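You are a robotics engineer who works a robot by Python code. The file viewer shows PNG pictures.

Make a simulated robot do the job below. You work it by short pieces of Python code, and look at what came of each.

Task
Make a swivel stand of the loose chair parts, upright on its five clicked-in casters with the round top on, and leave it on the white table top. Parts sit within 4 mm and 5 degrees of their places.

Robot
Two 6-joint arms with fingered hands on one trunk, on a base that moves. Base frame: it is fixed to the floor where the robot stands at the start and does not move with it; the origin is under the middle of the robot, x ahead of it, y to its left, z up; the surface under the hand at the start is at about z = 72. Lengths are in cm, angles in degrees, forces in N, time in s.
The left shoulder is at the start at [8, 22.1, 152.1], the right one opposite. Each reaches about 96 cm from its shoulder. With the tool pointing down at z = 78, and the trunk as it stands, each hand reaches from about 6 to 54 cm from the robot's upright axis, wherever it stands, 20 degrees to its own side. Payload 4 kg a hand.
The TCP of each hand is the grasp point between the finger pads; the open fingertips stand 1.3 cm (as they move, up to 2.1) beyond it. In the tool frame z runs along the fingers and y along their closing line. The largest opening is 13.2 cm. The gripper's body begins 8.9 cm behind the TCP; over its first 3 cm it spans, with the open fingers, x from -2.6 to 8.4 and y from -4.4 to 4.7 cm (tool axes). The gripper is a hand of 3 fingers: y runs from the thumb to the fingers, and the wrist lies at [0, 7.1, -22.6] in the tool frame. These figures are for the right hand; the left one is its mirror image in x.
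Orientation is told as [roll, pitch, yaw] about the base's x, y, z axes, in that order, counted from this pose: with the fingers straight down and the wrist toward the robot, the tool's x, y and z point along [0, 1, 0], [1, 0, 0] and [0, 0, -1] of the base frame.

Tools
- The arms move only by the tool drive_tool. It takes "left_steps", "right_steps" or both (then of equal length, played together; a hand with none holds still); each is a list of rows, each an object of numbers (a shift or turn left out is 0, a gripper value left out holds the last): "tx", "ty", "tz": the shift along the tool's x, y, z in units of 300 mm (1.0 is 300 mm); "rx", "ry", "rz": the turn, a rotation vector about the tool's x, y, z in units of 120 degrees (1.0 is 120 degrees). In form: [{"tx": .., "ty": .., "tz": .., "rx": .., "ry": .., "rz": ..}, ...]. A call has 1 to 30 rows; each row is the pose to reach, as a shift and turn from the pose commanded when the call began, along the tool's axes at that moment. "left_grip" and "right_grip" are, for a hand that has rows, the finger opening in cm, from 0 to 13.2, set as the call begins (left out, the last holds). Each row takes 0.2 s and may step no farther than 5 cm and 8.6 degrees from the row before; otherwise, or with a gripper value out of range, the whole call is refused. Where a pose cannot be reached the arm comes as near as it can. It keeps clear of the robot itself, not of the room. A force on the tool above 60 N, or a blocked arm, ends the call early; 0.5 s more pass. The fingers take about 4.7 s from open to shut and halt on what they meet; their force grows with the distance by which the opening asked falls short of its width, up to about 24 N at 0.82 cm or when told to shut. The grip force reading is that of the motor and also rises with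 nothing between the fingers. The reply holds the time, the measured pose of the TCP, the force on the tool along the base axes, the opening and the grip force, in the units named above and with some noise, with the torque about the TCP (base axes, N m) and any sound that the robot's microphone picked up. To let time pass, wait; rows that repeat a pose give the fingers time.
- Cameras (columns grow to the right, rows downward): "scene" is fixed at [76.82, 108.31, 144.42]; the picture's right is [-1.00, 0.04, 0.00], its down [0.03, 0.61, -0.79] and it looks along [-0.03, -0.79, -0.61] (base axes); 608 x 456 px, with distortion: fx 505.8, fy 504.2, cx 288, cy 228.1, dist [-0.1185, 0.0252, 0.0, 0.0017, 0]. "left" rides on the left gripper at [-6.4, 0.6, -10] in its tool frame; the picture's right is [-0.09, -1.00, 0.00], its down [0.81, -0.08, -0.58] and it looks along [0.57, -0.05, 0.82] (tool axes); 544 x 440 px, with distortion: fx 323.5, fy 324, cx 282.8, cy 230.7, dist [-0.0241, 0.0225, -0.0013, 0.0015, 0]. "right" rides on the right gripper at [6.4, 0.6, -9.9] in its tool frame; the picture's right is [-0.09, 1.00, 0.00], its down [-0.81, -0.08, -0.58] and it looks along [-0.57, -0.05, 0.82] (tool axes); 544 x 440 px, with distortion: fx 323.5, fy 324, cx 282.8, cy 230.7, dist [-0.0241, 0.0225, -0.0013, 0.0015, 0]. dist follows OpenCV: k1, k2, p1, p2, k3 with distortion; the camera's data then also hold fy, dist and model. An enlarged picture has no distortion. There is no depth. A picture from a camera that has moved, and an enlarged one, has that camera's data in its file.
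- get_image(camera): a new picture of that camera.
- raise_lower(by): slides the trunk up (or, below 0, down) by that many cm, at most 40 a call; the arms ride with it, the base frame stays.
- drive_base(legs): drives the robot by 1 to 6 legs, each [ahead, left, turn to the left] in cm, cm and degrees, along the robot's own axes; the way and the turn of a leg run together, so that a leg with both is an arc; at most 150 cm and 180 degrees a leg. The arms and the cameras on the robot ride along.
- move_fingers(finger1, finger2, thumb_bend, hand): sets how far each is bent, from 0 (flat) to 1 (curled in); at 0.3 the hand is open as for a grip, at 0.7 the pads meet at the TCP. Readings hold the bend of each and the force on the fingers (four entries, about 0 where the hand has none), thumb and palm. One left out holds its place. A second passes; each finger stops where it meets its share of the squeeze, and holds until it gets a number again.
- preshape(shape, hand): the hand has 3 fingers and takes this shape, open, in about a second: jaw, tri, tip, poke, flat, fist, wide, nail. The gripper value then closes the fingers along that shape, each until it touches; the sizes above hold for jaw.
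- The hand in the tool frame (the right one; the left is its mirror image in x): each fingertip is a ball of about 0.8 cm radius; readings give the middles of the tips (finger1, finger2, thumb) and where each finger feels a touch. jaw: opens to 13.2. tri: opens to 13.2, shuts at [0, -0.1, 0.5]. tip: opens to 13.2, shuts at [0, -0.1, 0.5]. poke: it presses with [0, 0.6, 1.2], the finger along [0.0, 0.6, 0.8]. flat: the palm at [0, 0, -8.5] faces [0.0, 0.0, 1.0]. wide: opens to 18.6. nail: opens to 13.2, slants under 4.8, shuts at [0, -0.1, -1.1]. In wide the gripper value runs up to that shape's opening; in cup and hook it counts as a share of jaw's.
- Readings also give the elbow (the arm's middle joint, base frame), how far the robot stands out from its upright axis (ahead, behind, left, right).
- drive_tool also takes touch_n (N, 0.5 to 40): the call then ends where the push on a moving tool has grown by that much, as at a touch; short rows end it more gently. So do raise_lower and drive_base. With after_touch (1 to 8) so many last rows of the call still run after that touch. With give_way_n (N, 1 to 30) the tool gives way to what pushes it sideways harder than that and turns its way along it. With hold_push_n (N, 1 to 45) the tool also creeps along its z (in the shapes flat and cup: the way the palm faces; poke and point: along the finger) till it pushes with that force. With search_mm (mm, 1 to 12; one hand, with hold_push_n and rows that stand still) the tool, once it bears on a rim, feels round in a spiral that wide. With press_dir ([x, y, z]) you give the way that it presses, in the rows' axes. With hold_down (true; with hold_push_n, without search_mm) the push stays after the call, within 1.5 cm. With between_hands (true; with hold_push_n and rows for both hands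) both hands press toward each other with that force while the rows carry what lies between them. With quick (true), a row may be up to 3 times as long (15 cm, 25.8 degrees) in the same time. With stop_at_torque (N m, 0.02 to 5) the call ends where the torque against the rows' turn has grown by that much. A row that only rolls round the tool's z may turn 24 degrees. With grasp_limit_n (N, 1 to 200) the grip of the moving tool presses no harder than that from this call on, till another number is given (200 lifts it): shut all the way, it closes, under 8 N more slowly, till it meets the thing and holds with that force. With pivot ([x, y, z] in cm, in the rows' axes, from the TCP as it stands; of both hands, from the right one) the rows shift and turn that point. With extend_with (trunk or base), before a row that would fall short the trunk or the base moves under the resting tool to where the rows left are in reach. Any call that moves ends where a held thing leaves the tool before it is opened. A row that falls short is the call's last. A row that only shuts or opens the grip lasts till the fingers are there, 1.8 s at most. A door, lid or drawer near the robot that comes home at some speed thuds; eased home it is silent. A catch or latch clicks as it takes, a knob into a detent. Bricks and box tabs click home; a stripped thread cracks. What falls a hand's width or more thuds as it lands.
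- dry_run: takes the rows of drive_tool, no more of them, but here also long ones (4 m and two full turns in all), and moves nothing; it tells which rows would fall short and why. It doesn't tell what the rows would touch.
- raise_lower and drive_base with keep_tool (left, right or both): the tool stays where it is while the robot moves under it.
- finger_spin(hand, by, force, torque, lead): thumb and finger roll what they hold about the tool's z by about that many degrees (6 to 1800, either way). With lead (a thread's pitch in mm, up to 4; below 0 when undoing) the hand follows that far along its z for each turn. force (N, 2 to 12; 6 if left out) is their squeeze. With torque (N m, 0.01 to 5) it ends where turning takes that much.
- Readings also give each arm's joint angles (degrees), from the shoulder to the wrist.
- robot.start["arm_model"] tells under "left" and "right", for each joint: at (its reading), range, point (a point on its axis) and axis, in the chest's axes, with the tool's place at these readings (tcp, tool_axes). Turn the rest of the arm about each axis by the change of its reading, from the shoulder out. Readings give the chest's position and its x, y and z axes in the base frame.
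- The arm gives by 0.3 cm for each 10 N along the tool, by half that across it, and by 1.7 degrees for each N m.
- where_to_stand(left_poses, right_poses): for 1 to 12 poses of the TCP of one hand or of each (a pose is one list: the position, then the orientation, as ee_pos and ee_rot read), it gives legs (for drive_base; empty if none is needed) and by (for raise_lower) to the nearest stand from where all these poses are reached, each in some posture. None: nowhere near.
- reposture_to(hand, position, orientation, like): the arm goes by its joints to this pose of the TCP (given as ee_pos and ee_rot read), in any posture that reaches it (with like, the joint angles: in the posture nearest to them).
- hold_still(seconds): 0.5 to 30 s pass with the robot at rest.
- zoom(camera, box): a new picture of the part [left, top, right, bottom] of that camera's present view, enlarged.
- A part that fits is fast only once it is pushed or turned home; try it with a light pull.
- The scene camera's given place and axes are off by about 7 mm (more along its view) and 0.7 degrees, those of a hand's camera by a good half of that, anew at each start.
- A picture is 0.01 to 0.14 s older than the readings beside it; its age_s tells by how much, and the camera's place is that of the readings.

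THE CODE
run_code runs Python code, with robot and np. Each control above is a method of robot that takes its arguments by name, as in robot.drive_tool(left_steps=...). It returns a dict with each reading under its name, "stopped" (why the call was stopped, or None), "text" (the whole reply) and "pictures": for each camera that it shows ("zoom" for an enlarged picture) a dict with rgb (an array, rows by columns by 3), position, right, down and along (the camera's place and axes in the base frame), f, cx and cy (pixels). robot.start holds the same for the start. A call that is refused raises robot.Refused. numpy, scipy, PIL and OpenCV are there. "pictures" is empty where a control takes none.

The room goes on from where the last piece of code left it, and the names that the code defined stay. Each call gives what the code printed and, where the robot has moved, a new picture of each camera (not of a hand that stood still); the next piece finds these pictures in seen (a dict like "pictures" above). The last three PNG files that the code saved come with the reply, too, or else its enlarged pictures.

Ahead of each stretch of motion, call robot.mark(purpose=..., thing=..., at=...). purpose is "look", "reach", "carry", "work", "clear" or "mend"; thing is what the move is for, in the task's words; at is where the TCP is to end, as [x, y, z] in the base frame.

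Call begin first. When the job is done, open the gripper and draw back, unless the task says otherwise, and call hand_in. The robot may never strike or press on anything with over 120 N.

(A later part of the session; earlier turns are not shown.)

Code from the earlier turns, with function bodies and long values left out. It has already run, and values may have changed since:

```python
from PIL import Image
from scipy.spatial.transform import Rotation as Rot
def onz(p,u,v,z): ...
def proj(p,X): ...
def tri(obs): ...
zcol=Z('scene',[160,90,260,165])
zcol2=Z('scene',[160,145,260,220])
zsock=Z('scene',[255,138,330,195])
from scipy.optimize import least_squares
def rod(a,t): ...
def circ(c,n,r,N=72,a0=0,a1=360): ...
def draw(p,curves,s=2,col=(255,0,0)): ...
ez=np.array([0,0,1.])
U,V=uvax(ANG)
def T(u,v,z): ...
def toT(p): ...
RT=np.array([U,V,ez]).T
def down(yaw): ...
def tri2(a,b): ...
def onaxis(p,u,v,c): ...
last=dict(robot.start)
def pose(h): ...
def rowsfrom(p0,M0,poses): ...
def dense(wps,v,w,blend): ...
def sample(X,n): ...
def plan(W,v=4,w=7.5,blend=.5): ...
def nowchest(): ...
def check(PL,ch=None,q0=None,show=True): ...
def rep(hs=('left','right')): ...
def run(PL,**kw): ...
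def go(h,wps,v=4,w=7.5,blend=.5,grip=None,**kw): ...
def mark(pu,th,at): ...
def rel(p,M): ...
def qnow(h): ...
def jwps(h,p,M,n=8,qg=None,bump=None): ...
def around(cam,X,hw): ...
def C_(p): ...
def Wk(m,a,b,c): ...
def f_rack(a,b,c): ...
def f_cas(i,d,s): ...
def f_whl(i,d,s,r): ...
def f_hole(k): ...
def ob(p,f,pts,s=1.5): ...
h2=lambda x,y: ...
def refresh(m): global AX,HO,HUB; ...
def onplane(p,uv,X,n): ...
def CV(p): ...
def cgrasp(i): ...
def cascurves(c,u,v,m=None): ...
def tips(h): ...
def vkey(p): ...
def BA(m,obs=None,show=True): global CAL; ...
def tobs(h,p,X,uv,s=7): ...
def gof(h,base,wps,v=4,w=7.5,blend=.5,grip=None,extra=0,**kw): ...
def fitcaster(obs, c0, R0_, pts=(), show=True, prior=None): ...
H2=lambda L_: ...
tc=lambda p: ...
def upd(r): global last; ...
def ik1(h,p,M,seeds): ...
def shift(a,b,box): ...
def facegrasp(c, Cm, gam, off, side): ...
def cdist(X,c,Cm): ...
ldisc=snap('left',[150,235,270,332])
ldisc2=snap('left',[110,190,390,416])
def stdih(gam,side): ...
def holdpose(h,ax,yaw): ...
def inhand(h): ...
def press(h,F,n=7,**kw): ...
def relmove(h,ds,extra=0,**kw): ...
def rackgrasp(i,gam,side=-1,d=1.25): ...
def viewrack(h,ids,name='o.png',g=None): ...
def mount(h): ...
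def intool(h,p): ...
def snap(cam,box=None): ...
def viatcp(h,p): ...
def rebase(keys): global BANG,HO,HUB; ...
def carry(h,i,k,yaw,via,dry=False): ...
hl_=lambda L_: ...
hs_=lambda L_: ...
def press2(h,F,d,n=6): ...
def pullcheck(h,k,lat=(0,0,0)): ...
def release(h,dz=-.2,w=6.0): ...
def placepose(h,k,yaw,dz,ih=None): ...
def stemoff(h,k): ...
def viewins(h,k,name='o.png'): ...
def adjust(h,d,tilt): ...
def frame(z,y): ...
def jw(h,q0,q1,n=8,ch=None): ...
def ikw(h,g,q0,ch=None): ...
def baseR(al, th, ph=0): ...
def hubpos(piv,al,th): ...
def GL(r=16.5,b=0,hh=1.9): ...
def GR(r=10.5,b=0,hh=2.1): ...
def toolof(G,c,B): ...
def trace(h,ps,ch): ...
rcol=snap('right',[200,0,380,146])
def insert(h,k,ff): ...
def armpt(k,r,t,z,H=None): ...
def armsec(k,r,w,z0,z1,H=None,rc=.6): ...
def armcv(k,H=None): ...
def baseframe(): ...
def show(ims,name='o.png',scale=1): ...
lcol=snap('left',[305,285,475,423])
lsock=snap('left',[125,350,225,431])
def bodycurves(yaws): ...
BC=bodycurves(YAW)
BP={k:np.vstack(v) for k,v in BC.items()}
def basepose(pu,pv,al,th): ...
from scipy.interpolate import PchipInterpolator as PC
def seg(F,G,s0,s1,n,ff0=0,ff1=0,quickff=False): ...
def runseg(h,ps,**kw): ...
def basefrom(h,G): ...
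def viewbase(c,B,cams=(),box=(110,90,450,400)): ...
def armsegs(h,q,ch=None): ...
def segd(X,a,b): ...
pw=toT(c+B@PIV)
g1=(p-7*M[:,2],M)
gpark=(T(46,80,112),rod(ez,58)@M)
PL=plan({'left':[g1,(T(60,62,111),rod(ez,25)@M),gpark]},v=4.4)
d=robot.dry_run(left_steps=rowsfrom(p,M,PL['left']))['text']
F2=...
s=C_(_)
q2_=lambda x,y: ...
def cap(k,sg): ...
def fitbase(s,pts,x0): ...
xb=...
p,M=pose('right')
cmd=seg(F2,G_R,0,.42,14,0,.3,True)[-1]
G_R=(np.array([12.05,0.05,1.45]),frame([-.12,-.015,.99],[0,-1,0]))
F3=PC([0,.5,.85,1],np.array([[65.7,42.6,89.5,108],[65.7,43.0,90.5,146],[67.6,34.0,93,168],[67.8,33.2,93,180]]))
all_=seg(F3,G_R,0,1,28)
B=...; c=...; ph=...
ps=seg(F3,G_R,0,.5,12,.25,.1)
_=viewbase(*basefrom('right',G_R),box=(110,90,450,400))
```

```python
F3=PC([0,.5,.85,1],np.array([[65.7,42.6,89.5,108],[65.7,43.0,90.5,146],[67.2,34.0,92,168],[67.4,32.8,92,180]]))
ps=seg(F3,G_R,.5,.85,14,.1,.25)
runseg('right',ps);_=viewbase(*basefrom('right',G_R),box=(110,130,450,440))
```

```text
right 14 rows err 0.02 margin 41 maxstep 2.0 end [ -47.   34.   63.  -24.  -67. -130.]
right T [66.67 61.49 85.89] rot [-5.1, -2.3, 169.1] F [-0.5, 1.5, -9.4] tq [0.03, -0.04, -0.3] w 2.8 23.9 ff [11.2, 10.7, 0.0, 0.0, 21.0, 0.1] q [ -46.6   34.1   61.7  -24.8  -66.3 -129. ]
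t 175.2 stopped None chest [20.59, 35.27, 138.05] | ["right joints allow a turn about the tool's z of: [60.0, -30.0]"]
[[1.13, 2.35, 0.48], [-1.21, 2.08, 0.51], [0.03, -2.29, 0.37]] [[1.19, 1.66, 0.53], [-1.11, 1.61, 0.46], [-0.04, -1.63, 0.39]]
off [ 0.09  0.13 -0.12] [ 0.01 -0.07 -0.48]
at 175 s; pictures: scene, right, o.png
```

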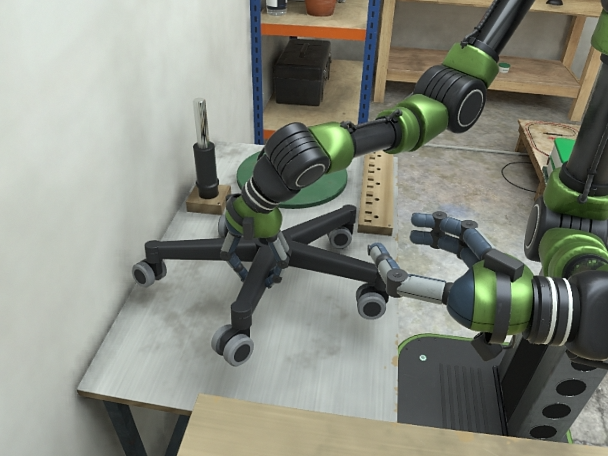

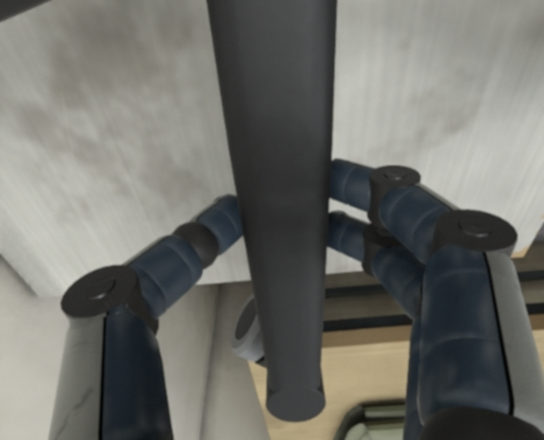

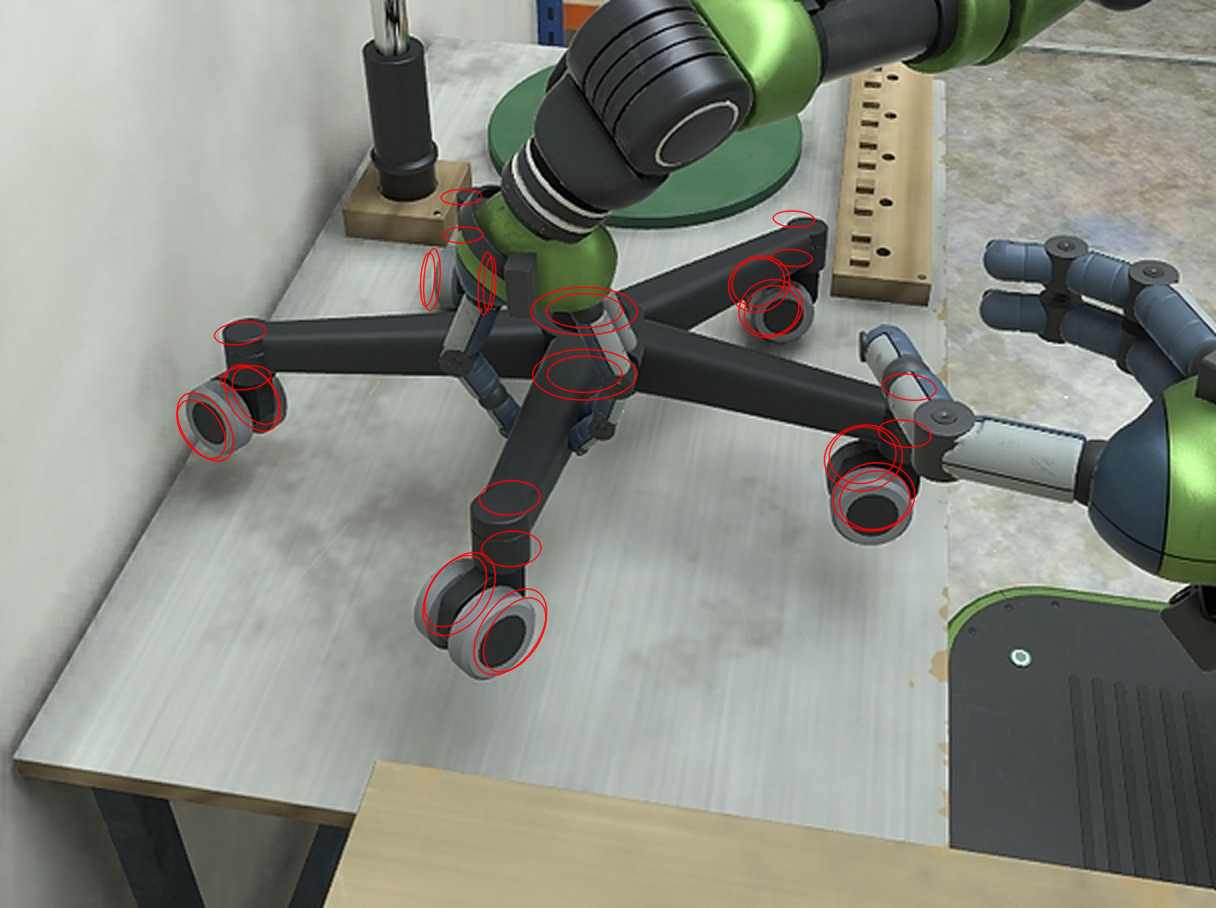

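```python
cmd=ps[-1]
F4=PC([0,.6,1],np.array([[67.2,34.0,92,168],[66.9,32.5,90.8,176],[66.7,32.3,90.3,180]]))
ps=seg(F4,G_R,0,1,10,.25,0.05);runseg('right',ps);_=viewbase(*basefrom('right',G_R),box=(110,130,450,440))
```

```text
right 10 rows err 0.02 margin 16 maxstep 5.0 end [ -50.   46.   31.  -39.  -59. -117.]
right T [66.78 61.38 80.08] rot [7.1, -0.4, 167.4] F [-2.3, -3.4, 4.5] tq [0.02, -0.05, -0.17] w 2.81 23.7 ff [12.4, 12.5, 0.0, 0.0, 23.3, 0.1] q [ -50.1   46.5   28.6  -40.   -58.3 -116. ]
t 177.8 stopped None chest [20.17, 35.25, 137.99] | ["right joints allow a turn about the tool's z of: [0.0, -40.0]"]
[[1.16, 2.26, 0.49], [-1.21, 2.08, 0.51], [0.03, -2.29, 0.37]] [[1.21, 1.75, 0.52], [-1.11, 1.56, 0.56], [-0.02, -1.65, 0.33]]
off [0.18 0.03 0.43] [-0.19 -0.46 -0.29]
at 178 s; pictures: scene, right, o.png
```

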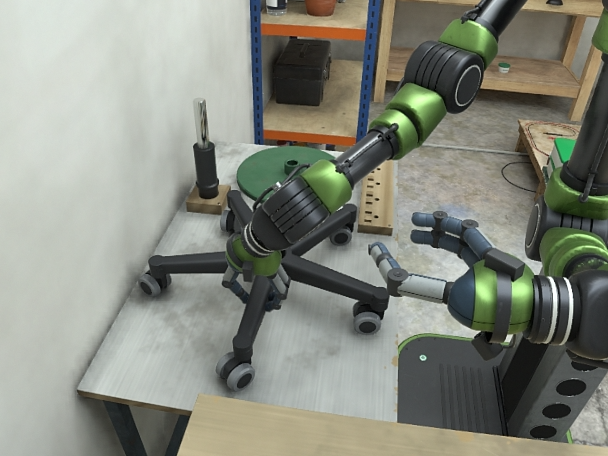

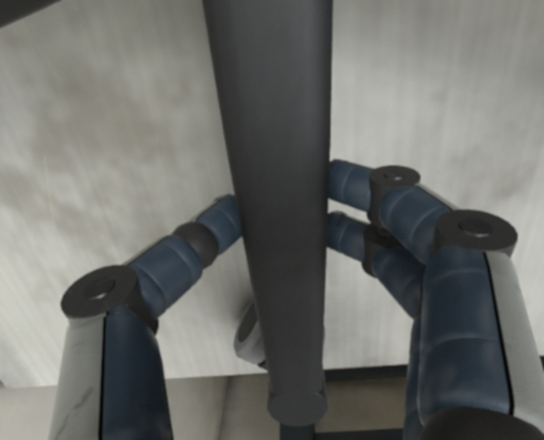

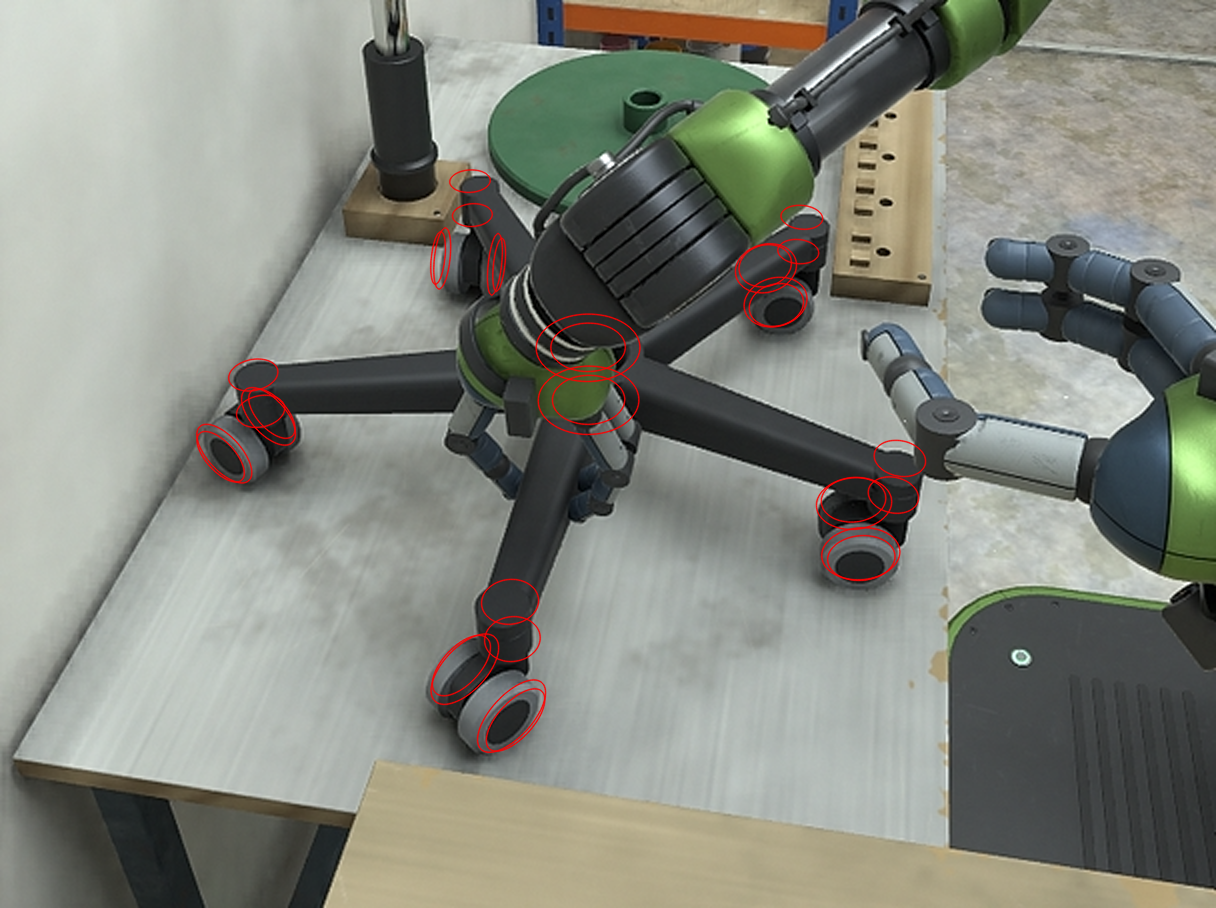

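```python
mark('clear','chair base',pose('right')[0]+8*ez);relmove('right',[.15*ez-.1*V-.1*U]*5,right_grip=5.2)
print('socket',tri([(C_(lsock),241,313),(C_(zsock),302,196.5)]))
SK=tri([(C_(lsock),241,313),(C_(zsock),302,196.5)])[0]
print('collar',tri([(C_(lcol),296,322),(C_(zcol2),290.5,225)]))
COL=tri([(C_(lcol),296,322),(C_(zcol2),290.5,225)])[0]*[1,1,0]+72*ez;print(toT(COL),toT(SK))
def colcv(f,a=ez):return [circ(f+h*a,a,r) for h,r in ((0,2.5),(2.9,2.5),(5.5,2.9),(6.3,2.9),(16,2.5),(27.3,1.4))]
def disccv(m,a=ez):return [circ(m+h*a,a,r) for h,r in ((0,2.1),(0,1.45),(-3,2.1),(-3.2,15),(-4.4,15))]
im1=np.hstack([draw(C_(p),colcv(COL),1)[:442,:544] for p in (lcol,zcol,rcol)]);im2=np.hstack([draw(C_(p),disccv(SK),1)[:442,:544] for p in (lsock,ldisc,ldisc2)])
Image.fromarray(np.vstack([im1,im2])).save('p.png')
```

```text
right T [66.58 61.26 79.75] rot [7.1, -1.0, 167.5] F [0.1, -0.3, -1.4] tq [-0.01, 0.02, -0.01] w 5.24 0.0 ff [0.0, 0.0, 0.0, 0.0, 0.0, 0.0] q [ -50.1   46.1   28.9  -39.5  -58.5 -116.4]
t 179.9 stopped None chest [20.43, 35.33, 138.0] | ["right joints allow a turn about the tool's z of: [0.0, -40.0]"]
socket (array([69.48, -7.92, 76.54]), [0.07501235098285598, 0.07501235098283246])
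collar (array([91.  ,  3.45, 78.09]), [0.1874690976624366, 0.18746909766241207])
[88.09 23.06 72.  ] [69.55  7.3  76.54]
at 180 s; pictures: scene, right, p.png
```

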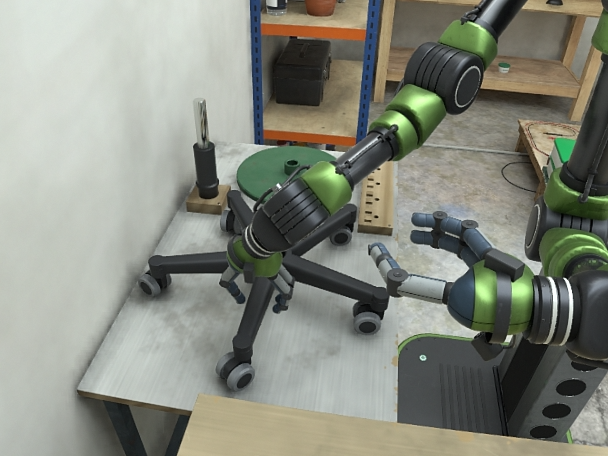

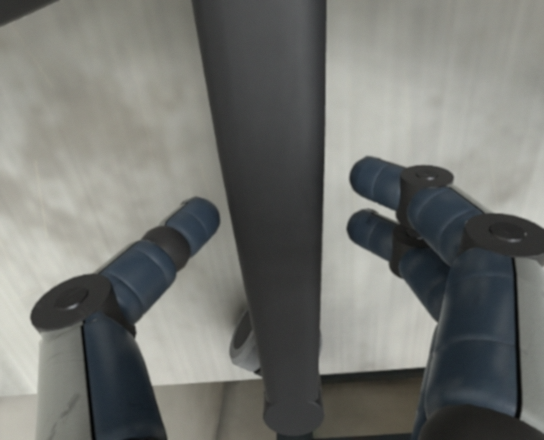

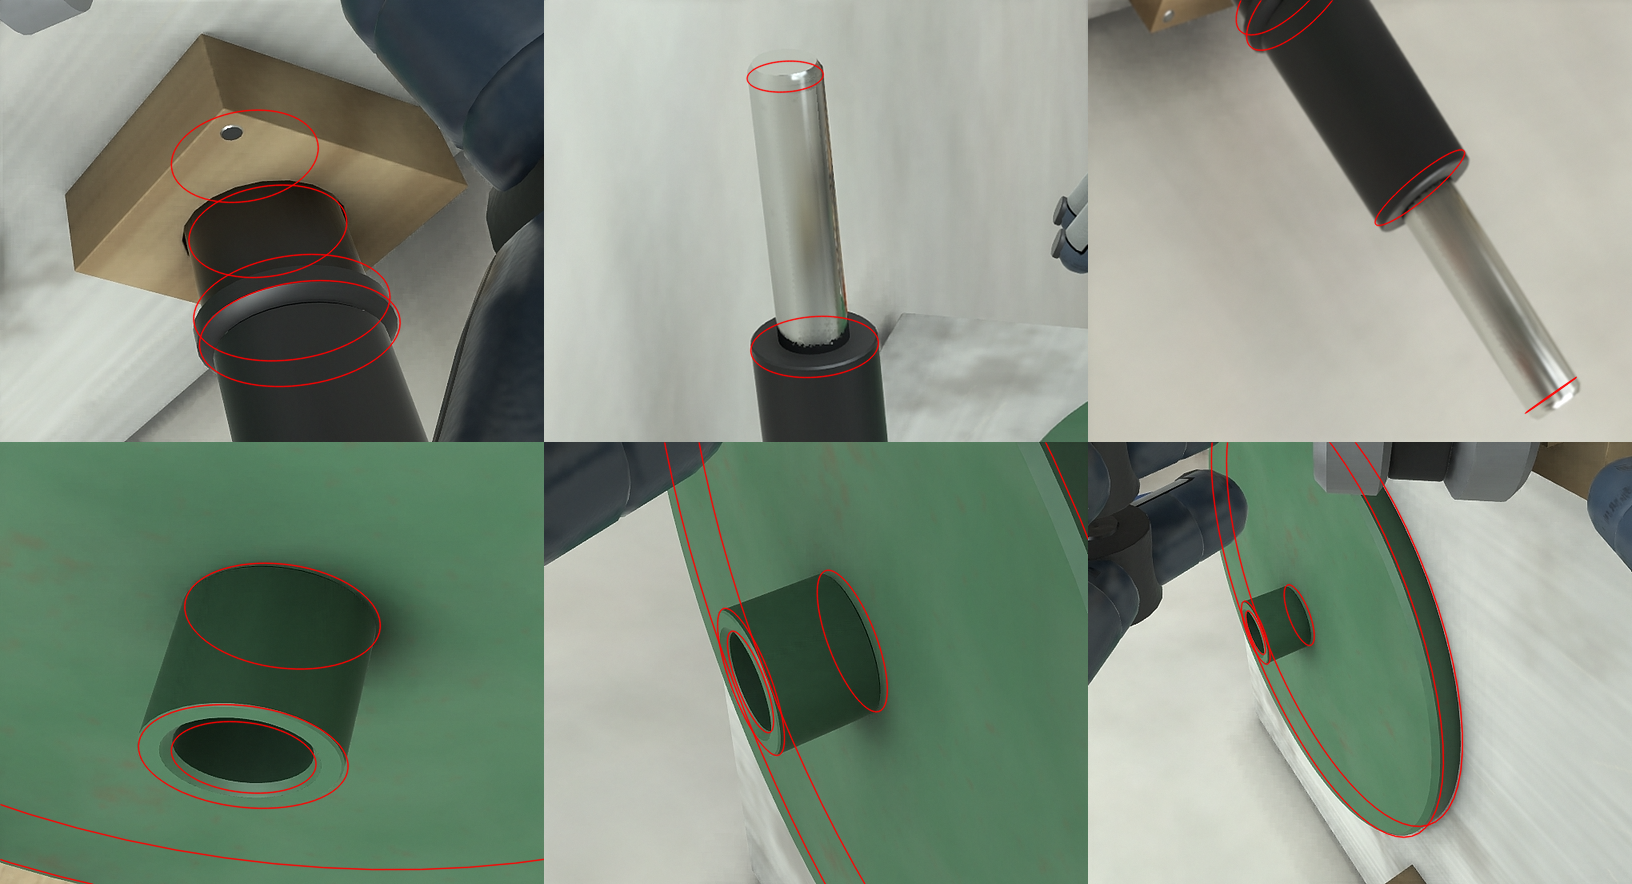

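```python
p,M=pose('right');Mc=down(135);gc=(COL+24.3*ez,Mc);pre=(COL+31*ez,Mc)
PL=plan({'right':[(p+6*ez-.5*V,M),(T(74,44,99),down(160)),(COL+32.5*ez-3*U+3*V,down(138)),pre]},v=4.2,blend=.4);qs=check(PL)
for g in (gc,(COL+37*ez,Mc),(T(66.6,49.3,108),Mc),(T(66.6,49.3,99),Mc)):print(ikw('right',g,qs['right'][-1]))
d=robot.dry_run(right_steps=rowsfrom(p,M,PL['right']+[gc]))['text'];print(d)
if 'fall short' not in d:
    mark('reach','column',gc[0]);run(PL,right_grip=4.6)
    r=snap('right',[130,0,430,243]);sh=around('scene',T(66.6,49.3,81),45)
    show([draw(C_(r),colcv(COL)),draw(C_(sh),[circ(T(66.6,49.3,81.1),ez,x) for x in (2.55,3.5)])])
```

```text
right 15 rows err 0.02 margin 22 maxstep 11.0 end [ -10.   49.   63.  -32.  -87. -130.]
(array([ -10.21,   46.61,   56.62,  -32.32,  -79.59, -125.69]), np.float64(0.007823833643072906))
(array([ -10.19,   53.18,   65.81,  -31.77,  -92.97, -134.08]), np.float64(0.0037420287527603928))
(array([ -42.15,   40.56,   89.19,  -46.33, -115.  , -119.82]), np.float64(1.4553190576191146))
(array([ -42.16,   33.93,   84.44,  -42.8 , -109.66, -111.09]), np.float64(0.0008608676520957172))
every row is in reach
right fingertips at the last pose, as now bent (base frame): [[88.1, 5.6, 95.7], [90.2, 6.8, 95.7], [92.8, 0.4, 95.8]]
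right T [ 87.97  22.79 102.91] rot [-0.1, -0.1, 122.6] F [0.9, -0.2, 0.2] tq [0.03, -0.02, 0.03] w 4.53 0.1 ff [0.0, 0.1, 0.0, 0.1, 0.0, 0.0] q [ -10.1   48.6   63.9  -31.6  -87.2 -130.6]
t 184.1 stopped None chest [20.46, 35.06, 138.07] | ["right joints allow a turn about the tool's z of: [60.0, -40.0]"]
at 184 s; pictures: scene, right, o.png
```

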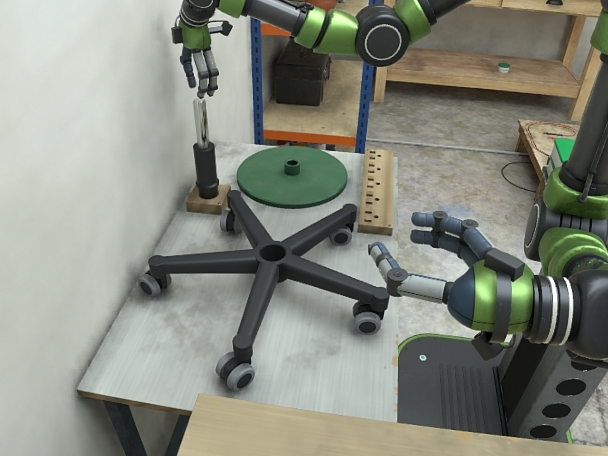

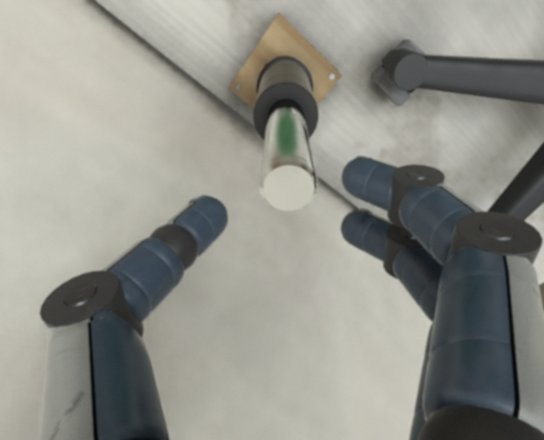

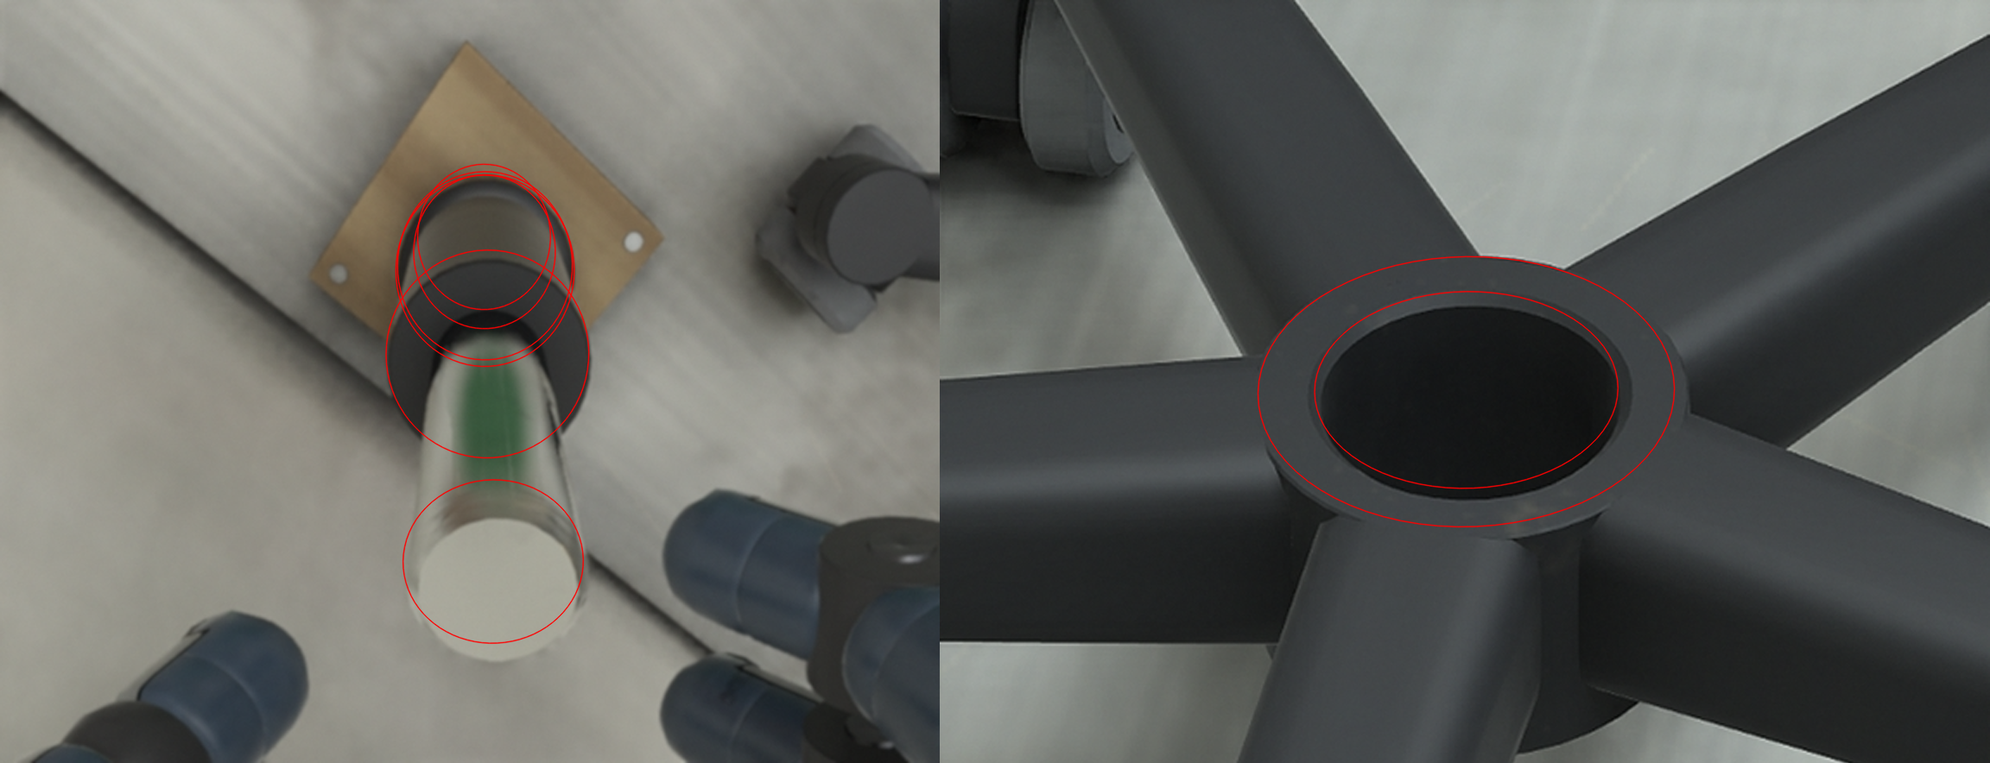

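```python
TOP,e=tri([(C_(r),288,341.3),(C_(zcol),241,63)]);print(toT(TOP),e)
HB=onz(C_(sh),307,228.7,81.05);print(toT(HB));sh0=sh
gc=(TOP-4*ez-.17*Mc[:,1],Mc)
go('right',[gc],v=2,grip=4.0)
upd(robot.drive_tool(right_steps=[{}],right_grip=0));rep('right');print(last['right_fingertips'],last.get('right_touch'))
p,M=pose('right');IC=(M.T@(COL-p),M.T@(TOP-COL)/np.linalg.norm(TOP-COL))
if all(t is not None for t in last.get('right_touch',[None])):
    mark('carry','column',HB+18*ez);go('right',[(p+4.5*ez,M)],v=1.0);print(last['right_fingertips'],last.get('right_touch'))
def colnow():
    p,M=pose('right');return p+M@IC[0],M@IC[1]
def viewcol(extra=[]):
    f,a=colnow();r=snap('right',[130,0,430,243]);s=around('scene',f+3*ez,50);show([draw(viatcp('right',r),colcv(f,a)+extra)[:,150:950],draw(C_(s),colcv(f,a)+extra)[:,150:1050]]);return r,s
_=viewcol()
```

```text
[88.06 23.17 99.89] [0.07330646780150822, 0.07330646780154507]
[66.5  49.43 81.05]
right T [88.38 23.25 95.91] rot [-0.1, 0.4, 122.6] F [0.3, -0.2, 0.3] tq [0.03, 0.02, 0.03] w 3.96 0.0 ff [0.0, 0.0, 0.1, 0.1, 0.1, 0.0] q [ -10.6   46.3   56.2  -32.9  -78.7 -124.9]
t 185.7 stopped None chest [20.46, 35.06, 138.08] | ["right joints allow a turn about the tool's z of: [40.0, -40.0]"]
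right T [88.39 23.23 95.86] rot [0.0, 0.3, 122.7] F [-0.1, 0.3, -1.0] tq [0.06, 0.05, -0.02] w 1.96 17.0 ff [8.1, 7.5, 0.0, 0.1, 15.9, 0.0] q [ -10.5   46.3   56.2  -32.9  -78.7 -124.9]
t 187.7 stopped None chest [20.49, 35.04, 138.07] | ["right joints allow a turn about the tool's z of: [40.0, -40.0]"]
[[1.24, 1.91, 0.51], [-1.22, 1.68, 0.45], [-0.05, -1.7, 0.37]] [[0.79, 1.37, 0.47], [-0.85, 1.29, 0.48], [0.05, -1.05, 0.39]]
right T [ 88.3   23.12 100.35] rot [0.0, 0.4, 122.5] F [1.1, -0.2, -8.8] tq [0.01, 0.06, -0.01] w 2.04 24.3 ff [11.4, 11.1, 0.0, 0.0, 21.6, 0.0] q [ -10.6   47.6   61.5  -32.4  -84.2 -128.4]
t 189.9 stopped None chest [20.57, 35.19, 138.08] | ["right joints allow a turn about the tool's z of: [50.0, -40.0]"]
[[1.24, 1.91, 0.51], [-1.22, 1.68, 0.45], [-0.03, -1.67, 0.38]] [[0.85, 1.55, 0.45], [-0.77, 1.33, 0.51], [-0.04, -1.05, 0.33]]
at 190 s; pictures: scene, right, o.png
```

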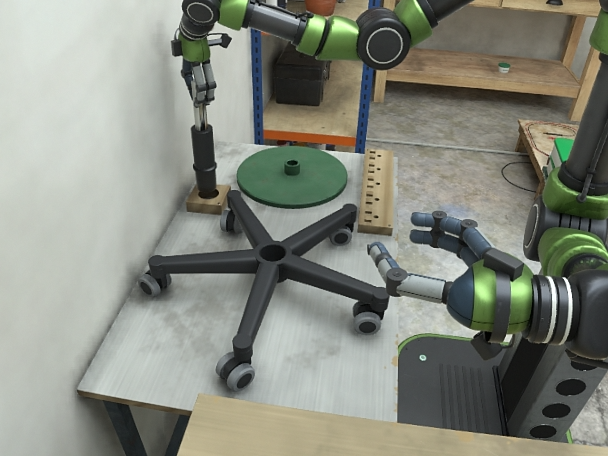

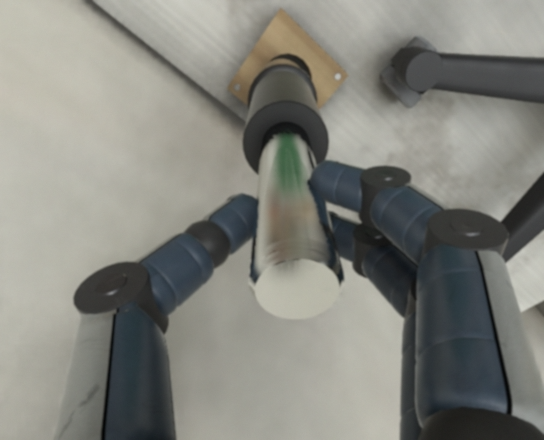

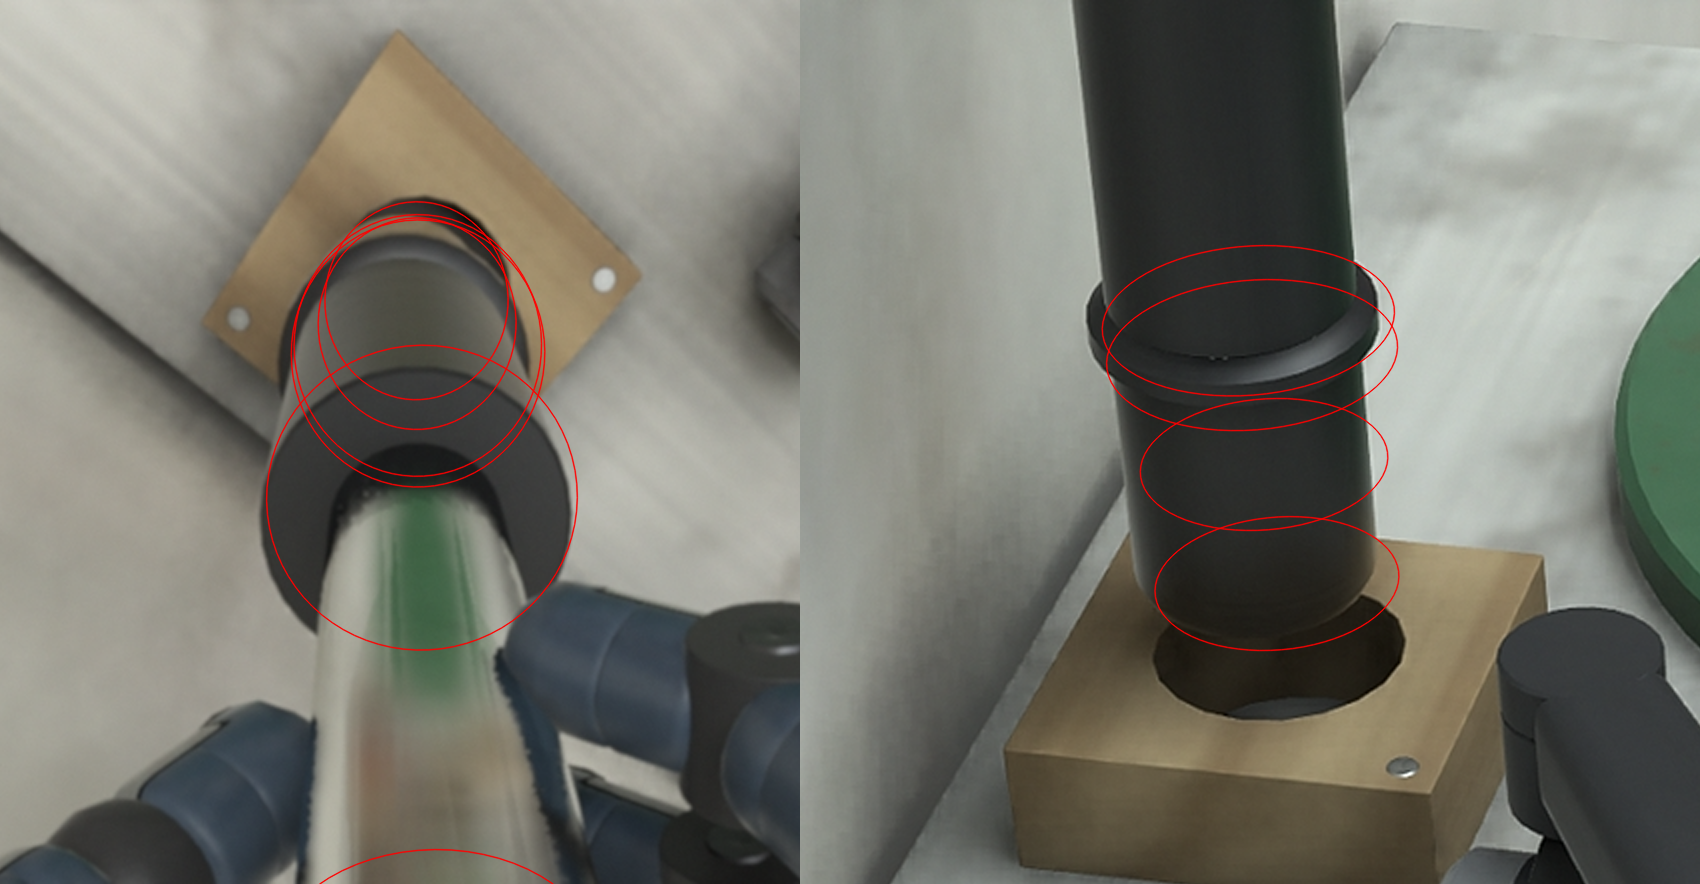

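```python
p,M=pose('right');f=p+M@IC[0]+.42*U+.05*V+.1*ez;t=p+M@np.array([0,.2,-4]);IC=(M.T@(f-p),M.T@(t-f)/np.linalg.norm(t-f))
def colpose(foot,yaw):
    A=down(yaw);a=A@IC[1];w=np.cross(a,ez);A=Rot.from_rotvec(w).as_matrix()@A;return foot-A@IC[0],A
g=colpose(HB+1.2*ez,165)
PL=plan({'right':[(p+7.5*ez-1*U+1*V,M),(g[0]+1.8*ez+2*U-2*V,g[1]),g]},v=2.6,blend=.4);check(PL)
d=robot.dry_run(right_steps=rowsfrom(p,M,PL['right']+[colpose(HB-6*ez,165)]))['text'];print(d)
if 'fall short' not in d:
    run(PL);_=viewcol([circ(HB,ez,2.73),circ(HB,ez,3.55)]);print(toT(colnow()[0]-HB))
```

```text
right 18 rows err 0.01 margin 11 maxstep 4.0 end [ -41.   35.   97.  -33. -104. -140.]
every row is in reach
right fingertips at the last pose, as now bent (base frame): [[73.5, 33.7, 98.5], [74.8, 35.7, 98.5], [77.3, 33.1, 98.7]]
right T [ 66.71  49.44 106.26] rot [-0.1, -0.6, 152.5] F [-0.1, -0.7, -8.5] tq [-0.05, -0.03, 0.0] w 1.92 23.8 ff [11.1, 11.1, 0.1, 0.0, 21.4, 0.1] q [ -41.1   34.5   96.8  -32.8 -103.8 -139.9]
t 194.2 stopped None chest [20.54, 35.11, 138.05] | ["right joints allow a turn about the tool's z of: [20.0, -40.0]"]
[0.03 0.11 1.45]
at 194 s; pictures: scene, right, o.png
```

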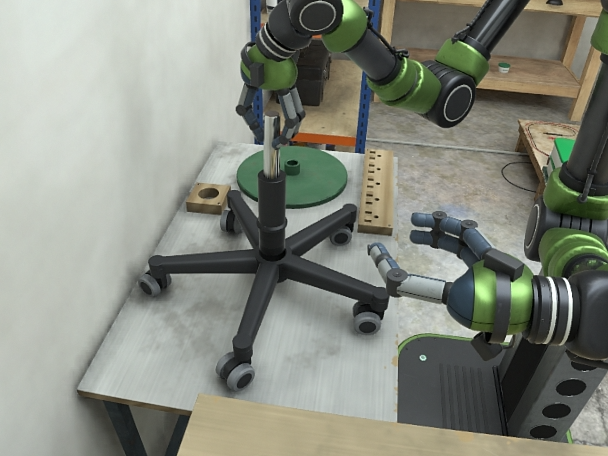

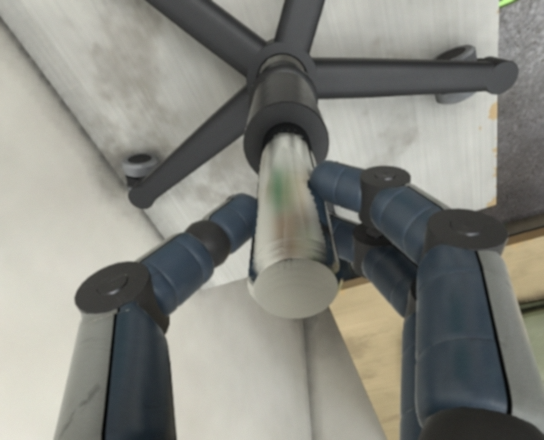

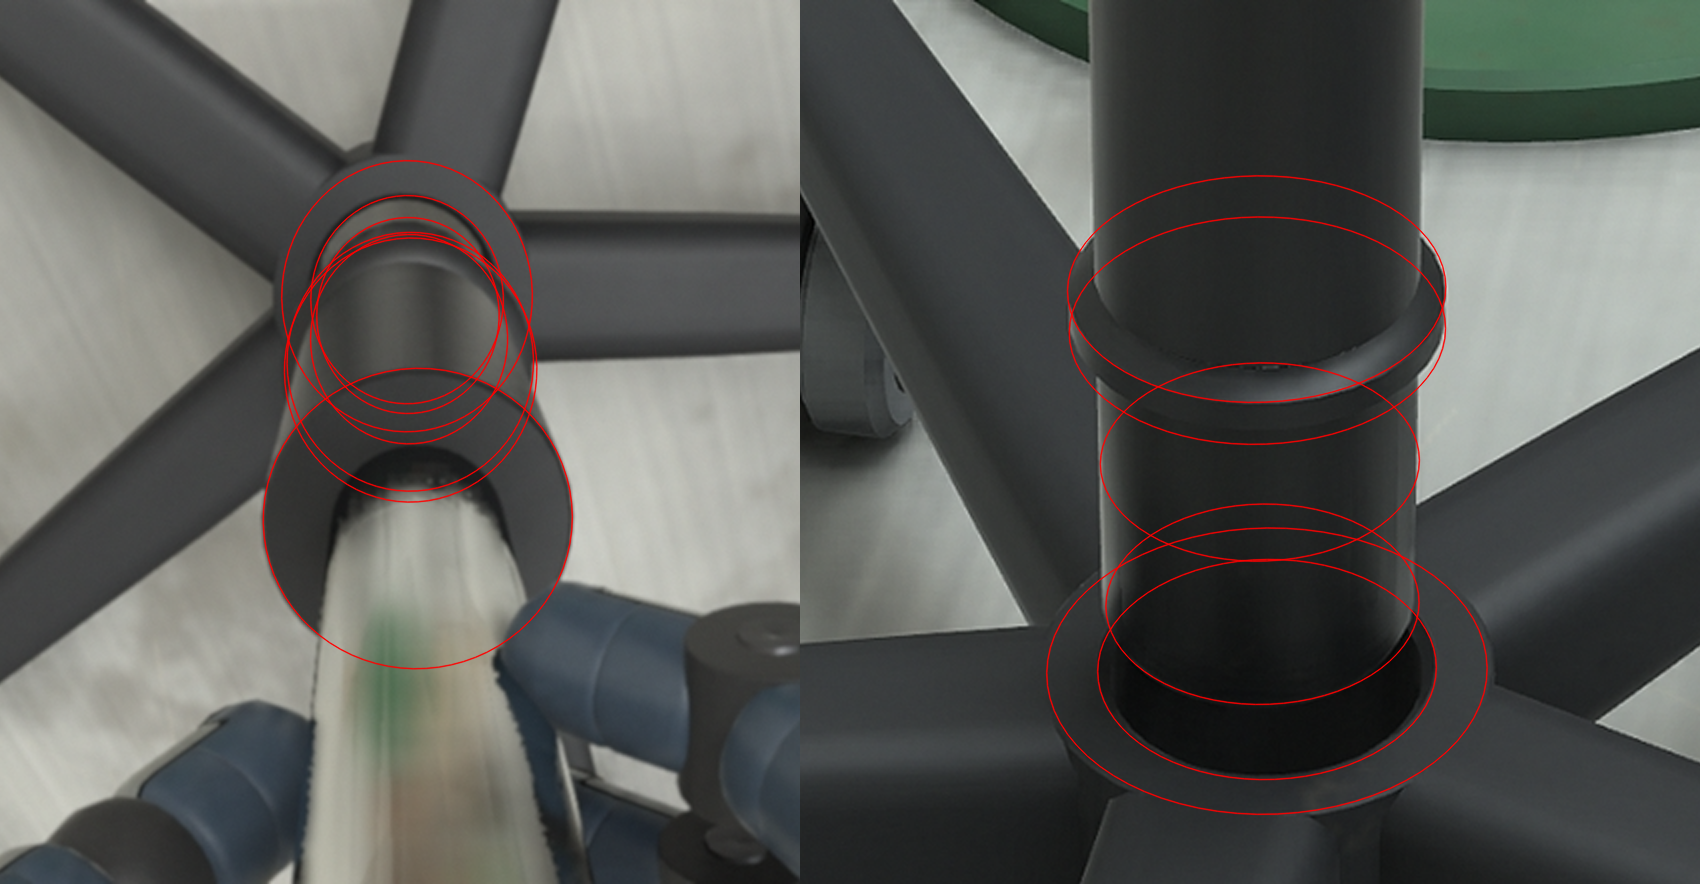

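```python
p,M=pose('right');d=-.07*U-.08*V
mark('work','column',p-7.3*ez)
go('right',[(p+d-.8*ez,M),(p+d-7.2*ez,M)],v=.5,blend=.2,touch_n=9);print(toT(colnow()[0]-HB))
_=viewcol([circ(HB,ez,3.55)])
```

```text
right T [66.6  49.32 99.13] rot [-0.1, -0.6, 152.5] F [-0.5, 0.8, -8.7] tq [-0.01, -0.01, 0.0] w 1.92 24.1 ff [11.0, 11.1, 0.1, 0.0, 21.5, 0.0] q [ -41.    28.9   92.9  -31.9  -95.8 -134.8]
t 198.0 stopped None chest [20.53, 35.11, 138.05] | ["right joints allow a turn about the tool's z of: [40.0, -40.0]"]
[-0.07 -0.   -5.68]
at 198 s; pictures: scene, right, o.png
```

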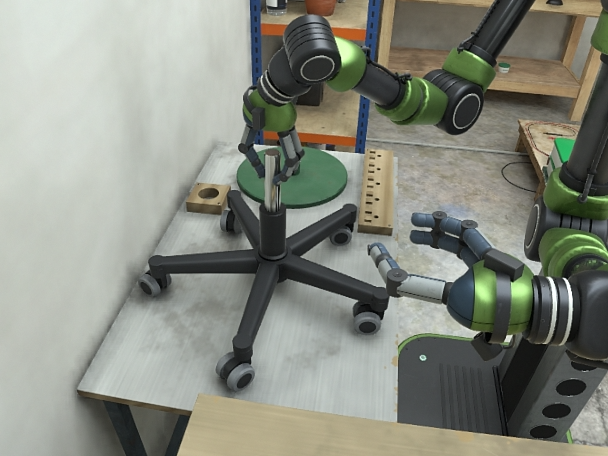

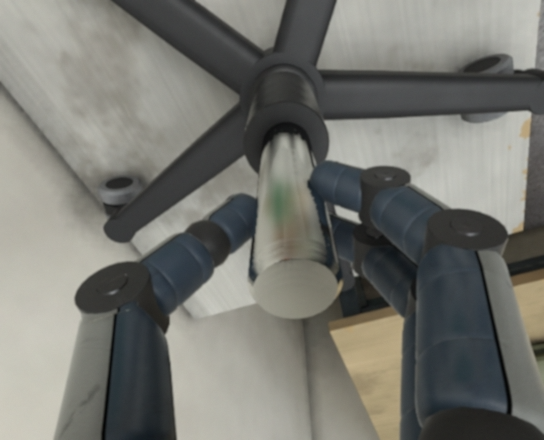

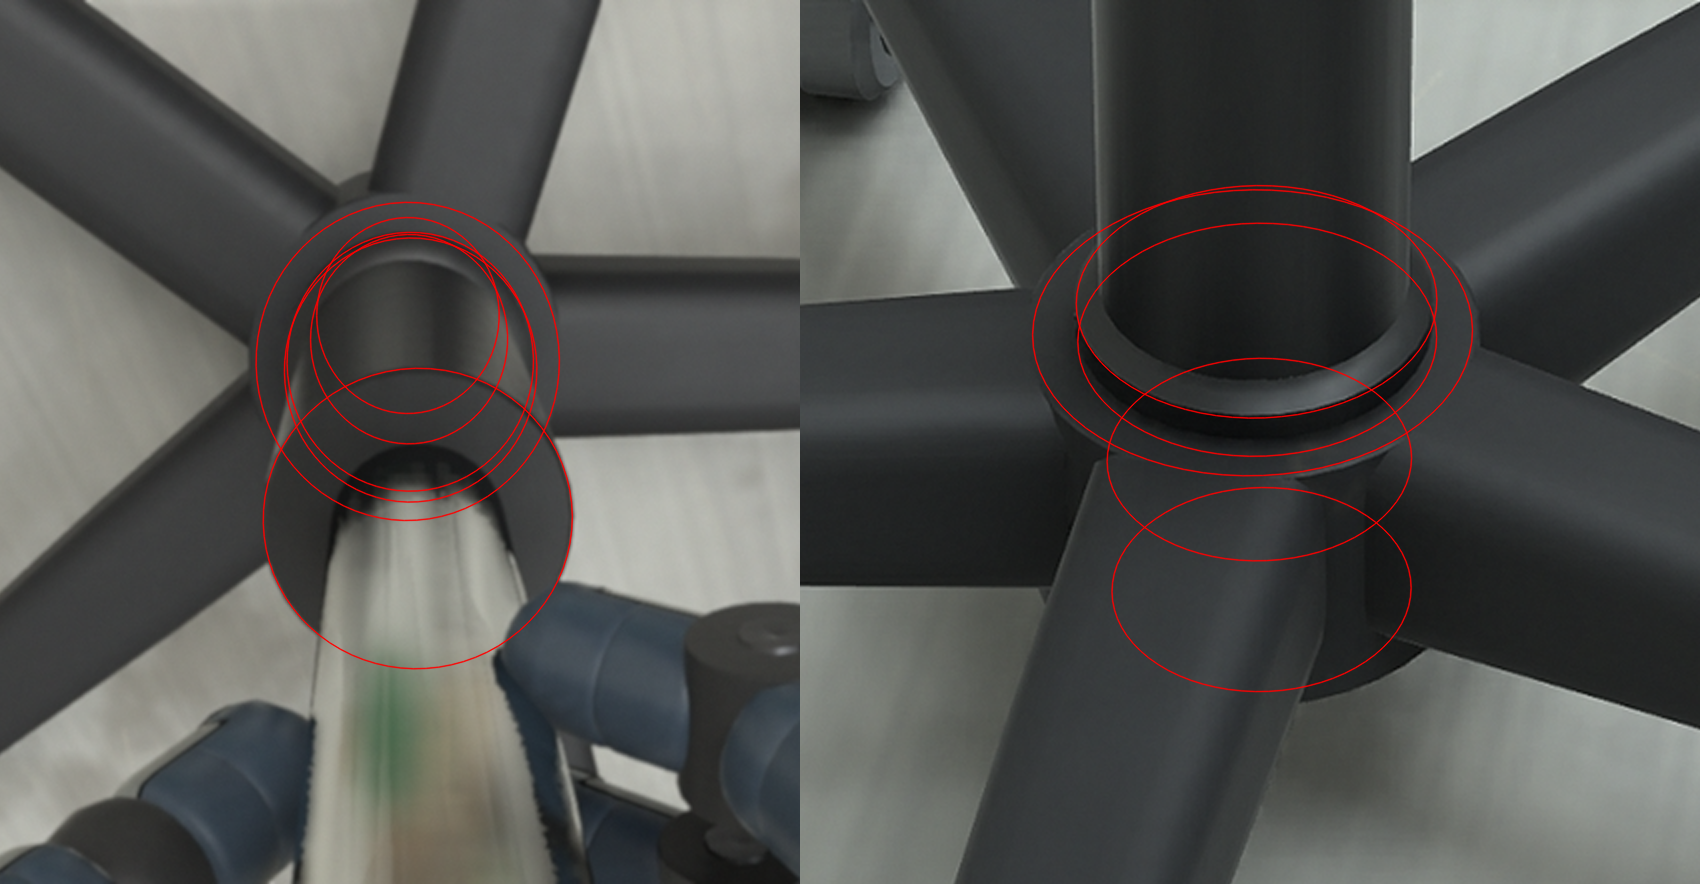

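```python
rep('right'); rep('left')
```

```text
right T [66.6  49.32 99.13] rot [-0.1, -0.6, 152.5] F [-0.5, 0.8, -8.7] tq [-0.01, -0.01, 0.0] w 1.92 24.1 ff [11.0, 11.1, 0.1, 0.0, 21.5, 0.0] q [ -41.    28.9   92.9  -31.9  -95.8 -134.8]
t 198.0 stopped None chest [20.53, 35.11, 138.05] | ["right joints allow a turn about the tool's z of: [40.0, -40.0]"]
left T [ 46.23  80.05 111.46] rot [83.0, -0.4, -146.5] F [0.2, 1.2, -0.7] tq [-0.04, 0.02, 0.03] w 4.49 0.1 ff [0.0, 0.0, 0.1, 0.0, 0.0, 0.1] q [  80.9   -7.8  128.2   82.6  -88.3 -153.5]
t 198.0 stopped None chest [20.53, 35.11, 138.05] | ["right joints allow a turn about the tool's z of: [40.0, -40.0]"]
at 198 s; pictures: none, as the robot has not moved
```

```python
mark('work','column',pose('right')[0]-0.5*ez)
r=press2('right',20,-0.3*U-0.2*V,n=8)
print(r['text'])
```

```text
right T [66.4  49.33 98.88] rot [-0.6, 0.0, 152.4] F [3.0, 0.6, 12.1] tq [-0.02, -0.05, 0.01] w 2.06 23.7 ff [12.2, 13.0, 0.1, 0.0, 26.8, 0.1] q [ -41.    28.3   93.3  -32.   -95.1 -134.4]
t 199.8 stopped None chest [20.26, 35.28, 138.02] | ["right joints allow a turn about the tool's z of: [40.0, -40.0]"]
t: 199.8
left_ee_pos: [62.17, 68.13, 111.49]
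left_ee_rot: [83.0, -0.4, -146.5]
left_force: [-0.1, 0.1, 0.1]
left_mean force: [0.02, 0.2, 0.06]
left_wrist_torque: [-0.01, 0.03, 0.0]
left_gripper_width: 4.49
left_gripper_force: 0.1
left_shape: jaw
left_bend: [0.56, 0.56, 0.56]
left_finger forces: [0.0, 0.0, 0.1, 0.0, 0.0, 0.0]
left_fingertips: [[-1.17, 3.01, 0.59], [1.26, 3.0, 0.52], [-0.04, -3.22, 0.39]]
left_joint angles: [80.8, -7.8, 0.0, 128.1, 82.5, -88.1, -153.6]
left_elbow: [32.31, 53.56, 100.57]
right_ee_pos: [75.5, 33.79, 98.88]
right_ee_rot: [-0.6, 0.0, 152.4]
right_force: [3.0, 0.6, 12.1]
right_mean force: [3.24, 1.09, 11.53]
right_wrist_torque: [-0.02, -0.05, 0.01]
right_gripper_width: 2.06
right_gripper_force: 23.7
right_shape: jaw
right_bend: [0.64, 0.65, 0.64]
right_finger forces: [12.2, 13.0, 0.1, 0.0, 26.8, 0.1]
right_fingertips: [[1.16, 1.83, 0.47], [-1.19, 1.58, 0.36], [0.03, -1.75, 0.42]]
right_touch: [[0.92, 1.37, 0.45], [-0.88, 1.2, 0.32], [0.09, -1.19, 0.44]]
right_joint angles: [-41.0, 28.3, 0.0, 93.3, -32.0, -95.1, -134.4]
right_elbow: [41.78, 21.89, 106.79]
right joints allow a turn about the tool's z of: [40.0, -40.0]
trunk travel left (down, up): [-63.3, 20.7]
robot x, y, heading: [20.07, 34.78, -12.7]
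stands out: [60.6, 29.0, 57.6, 32.0]
chest position: [20.26, 35.28, 138.02]
chest axes: [[0.9761, -0.2174, -0.0011], [0.2174, 0.9761, -0.0014], [0.0013, 0.0011, 1.0]]
at 200 s; pictures: scene
```

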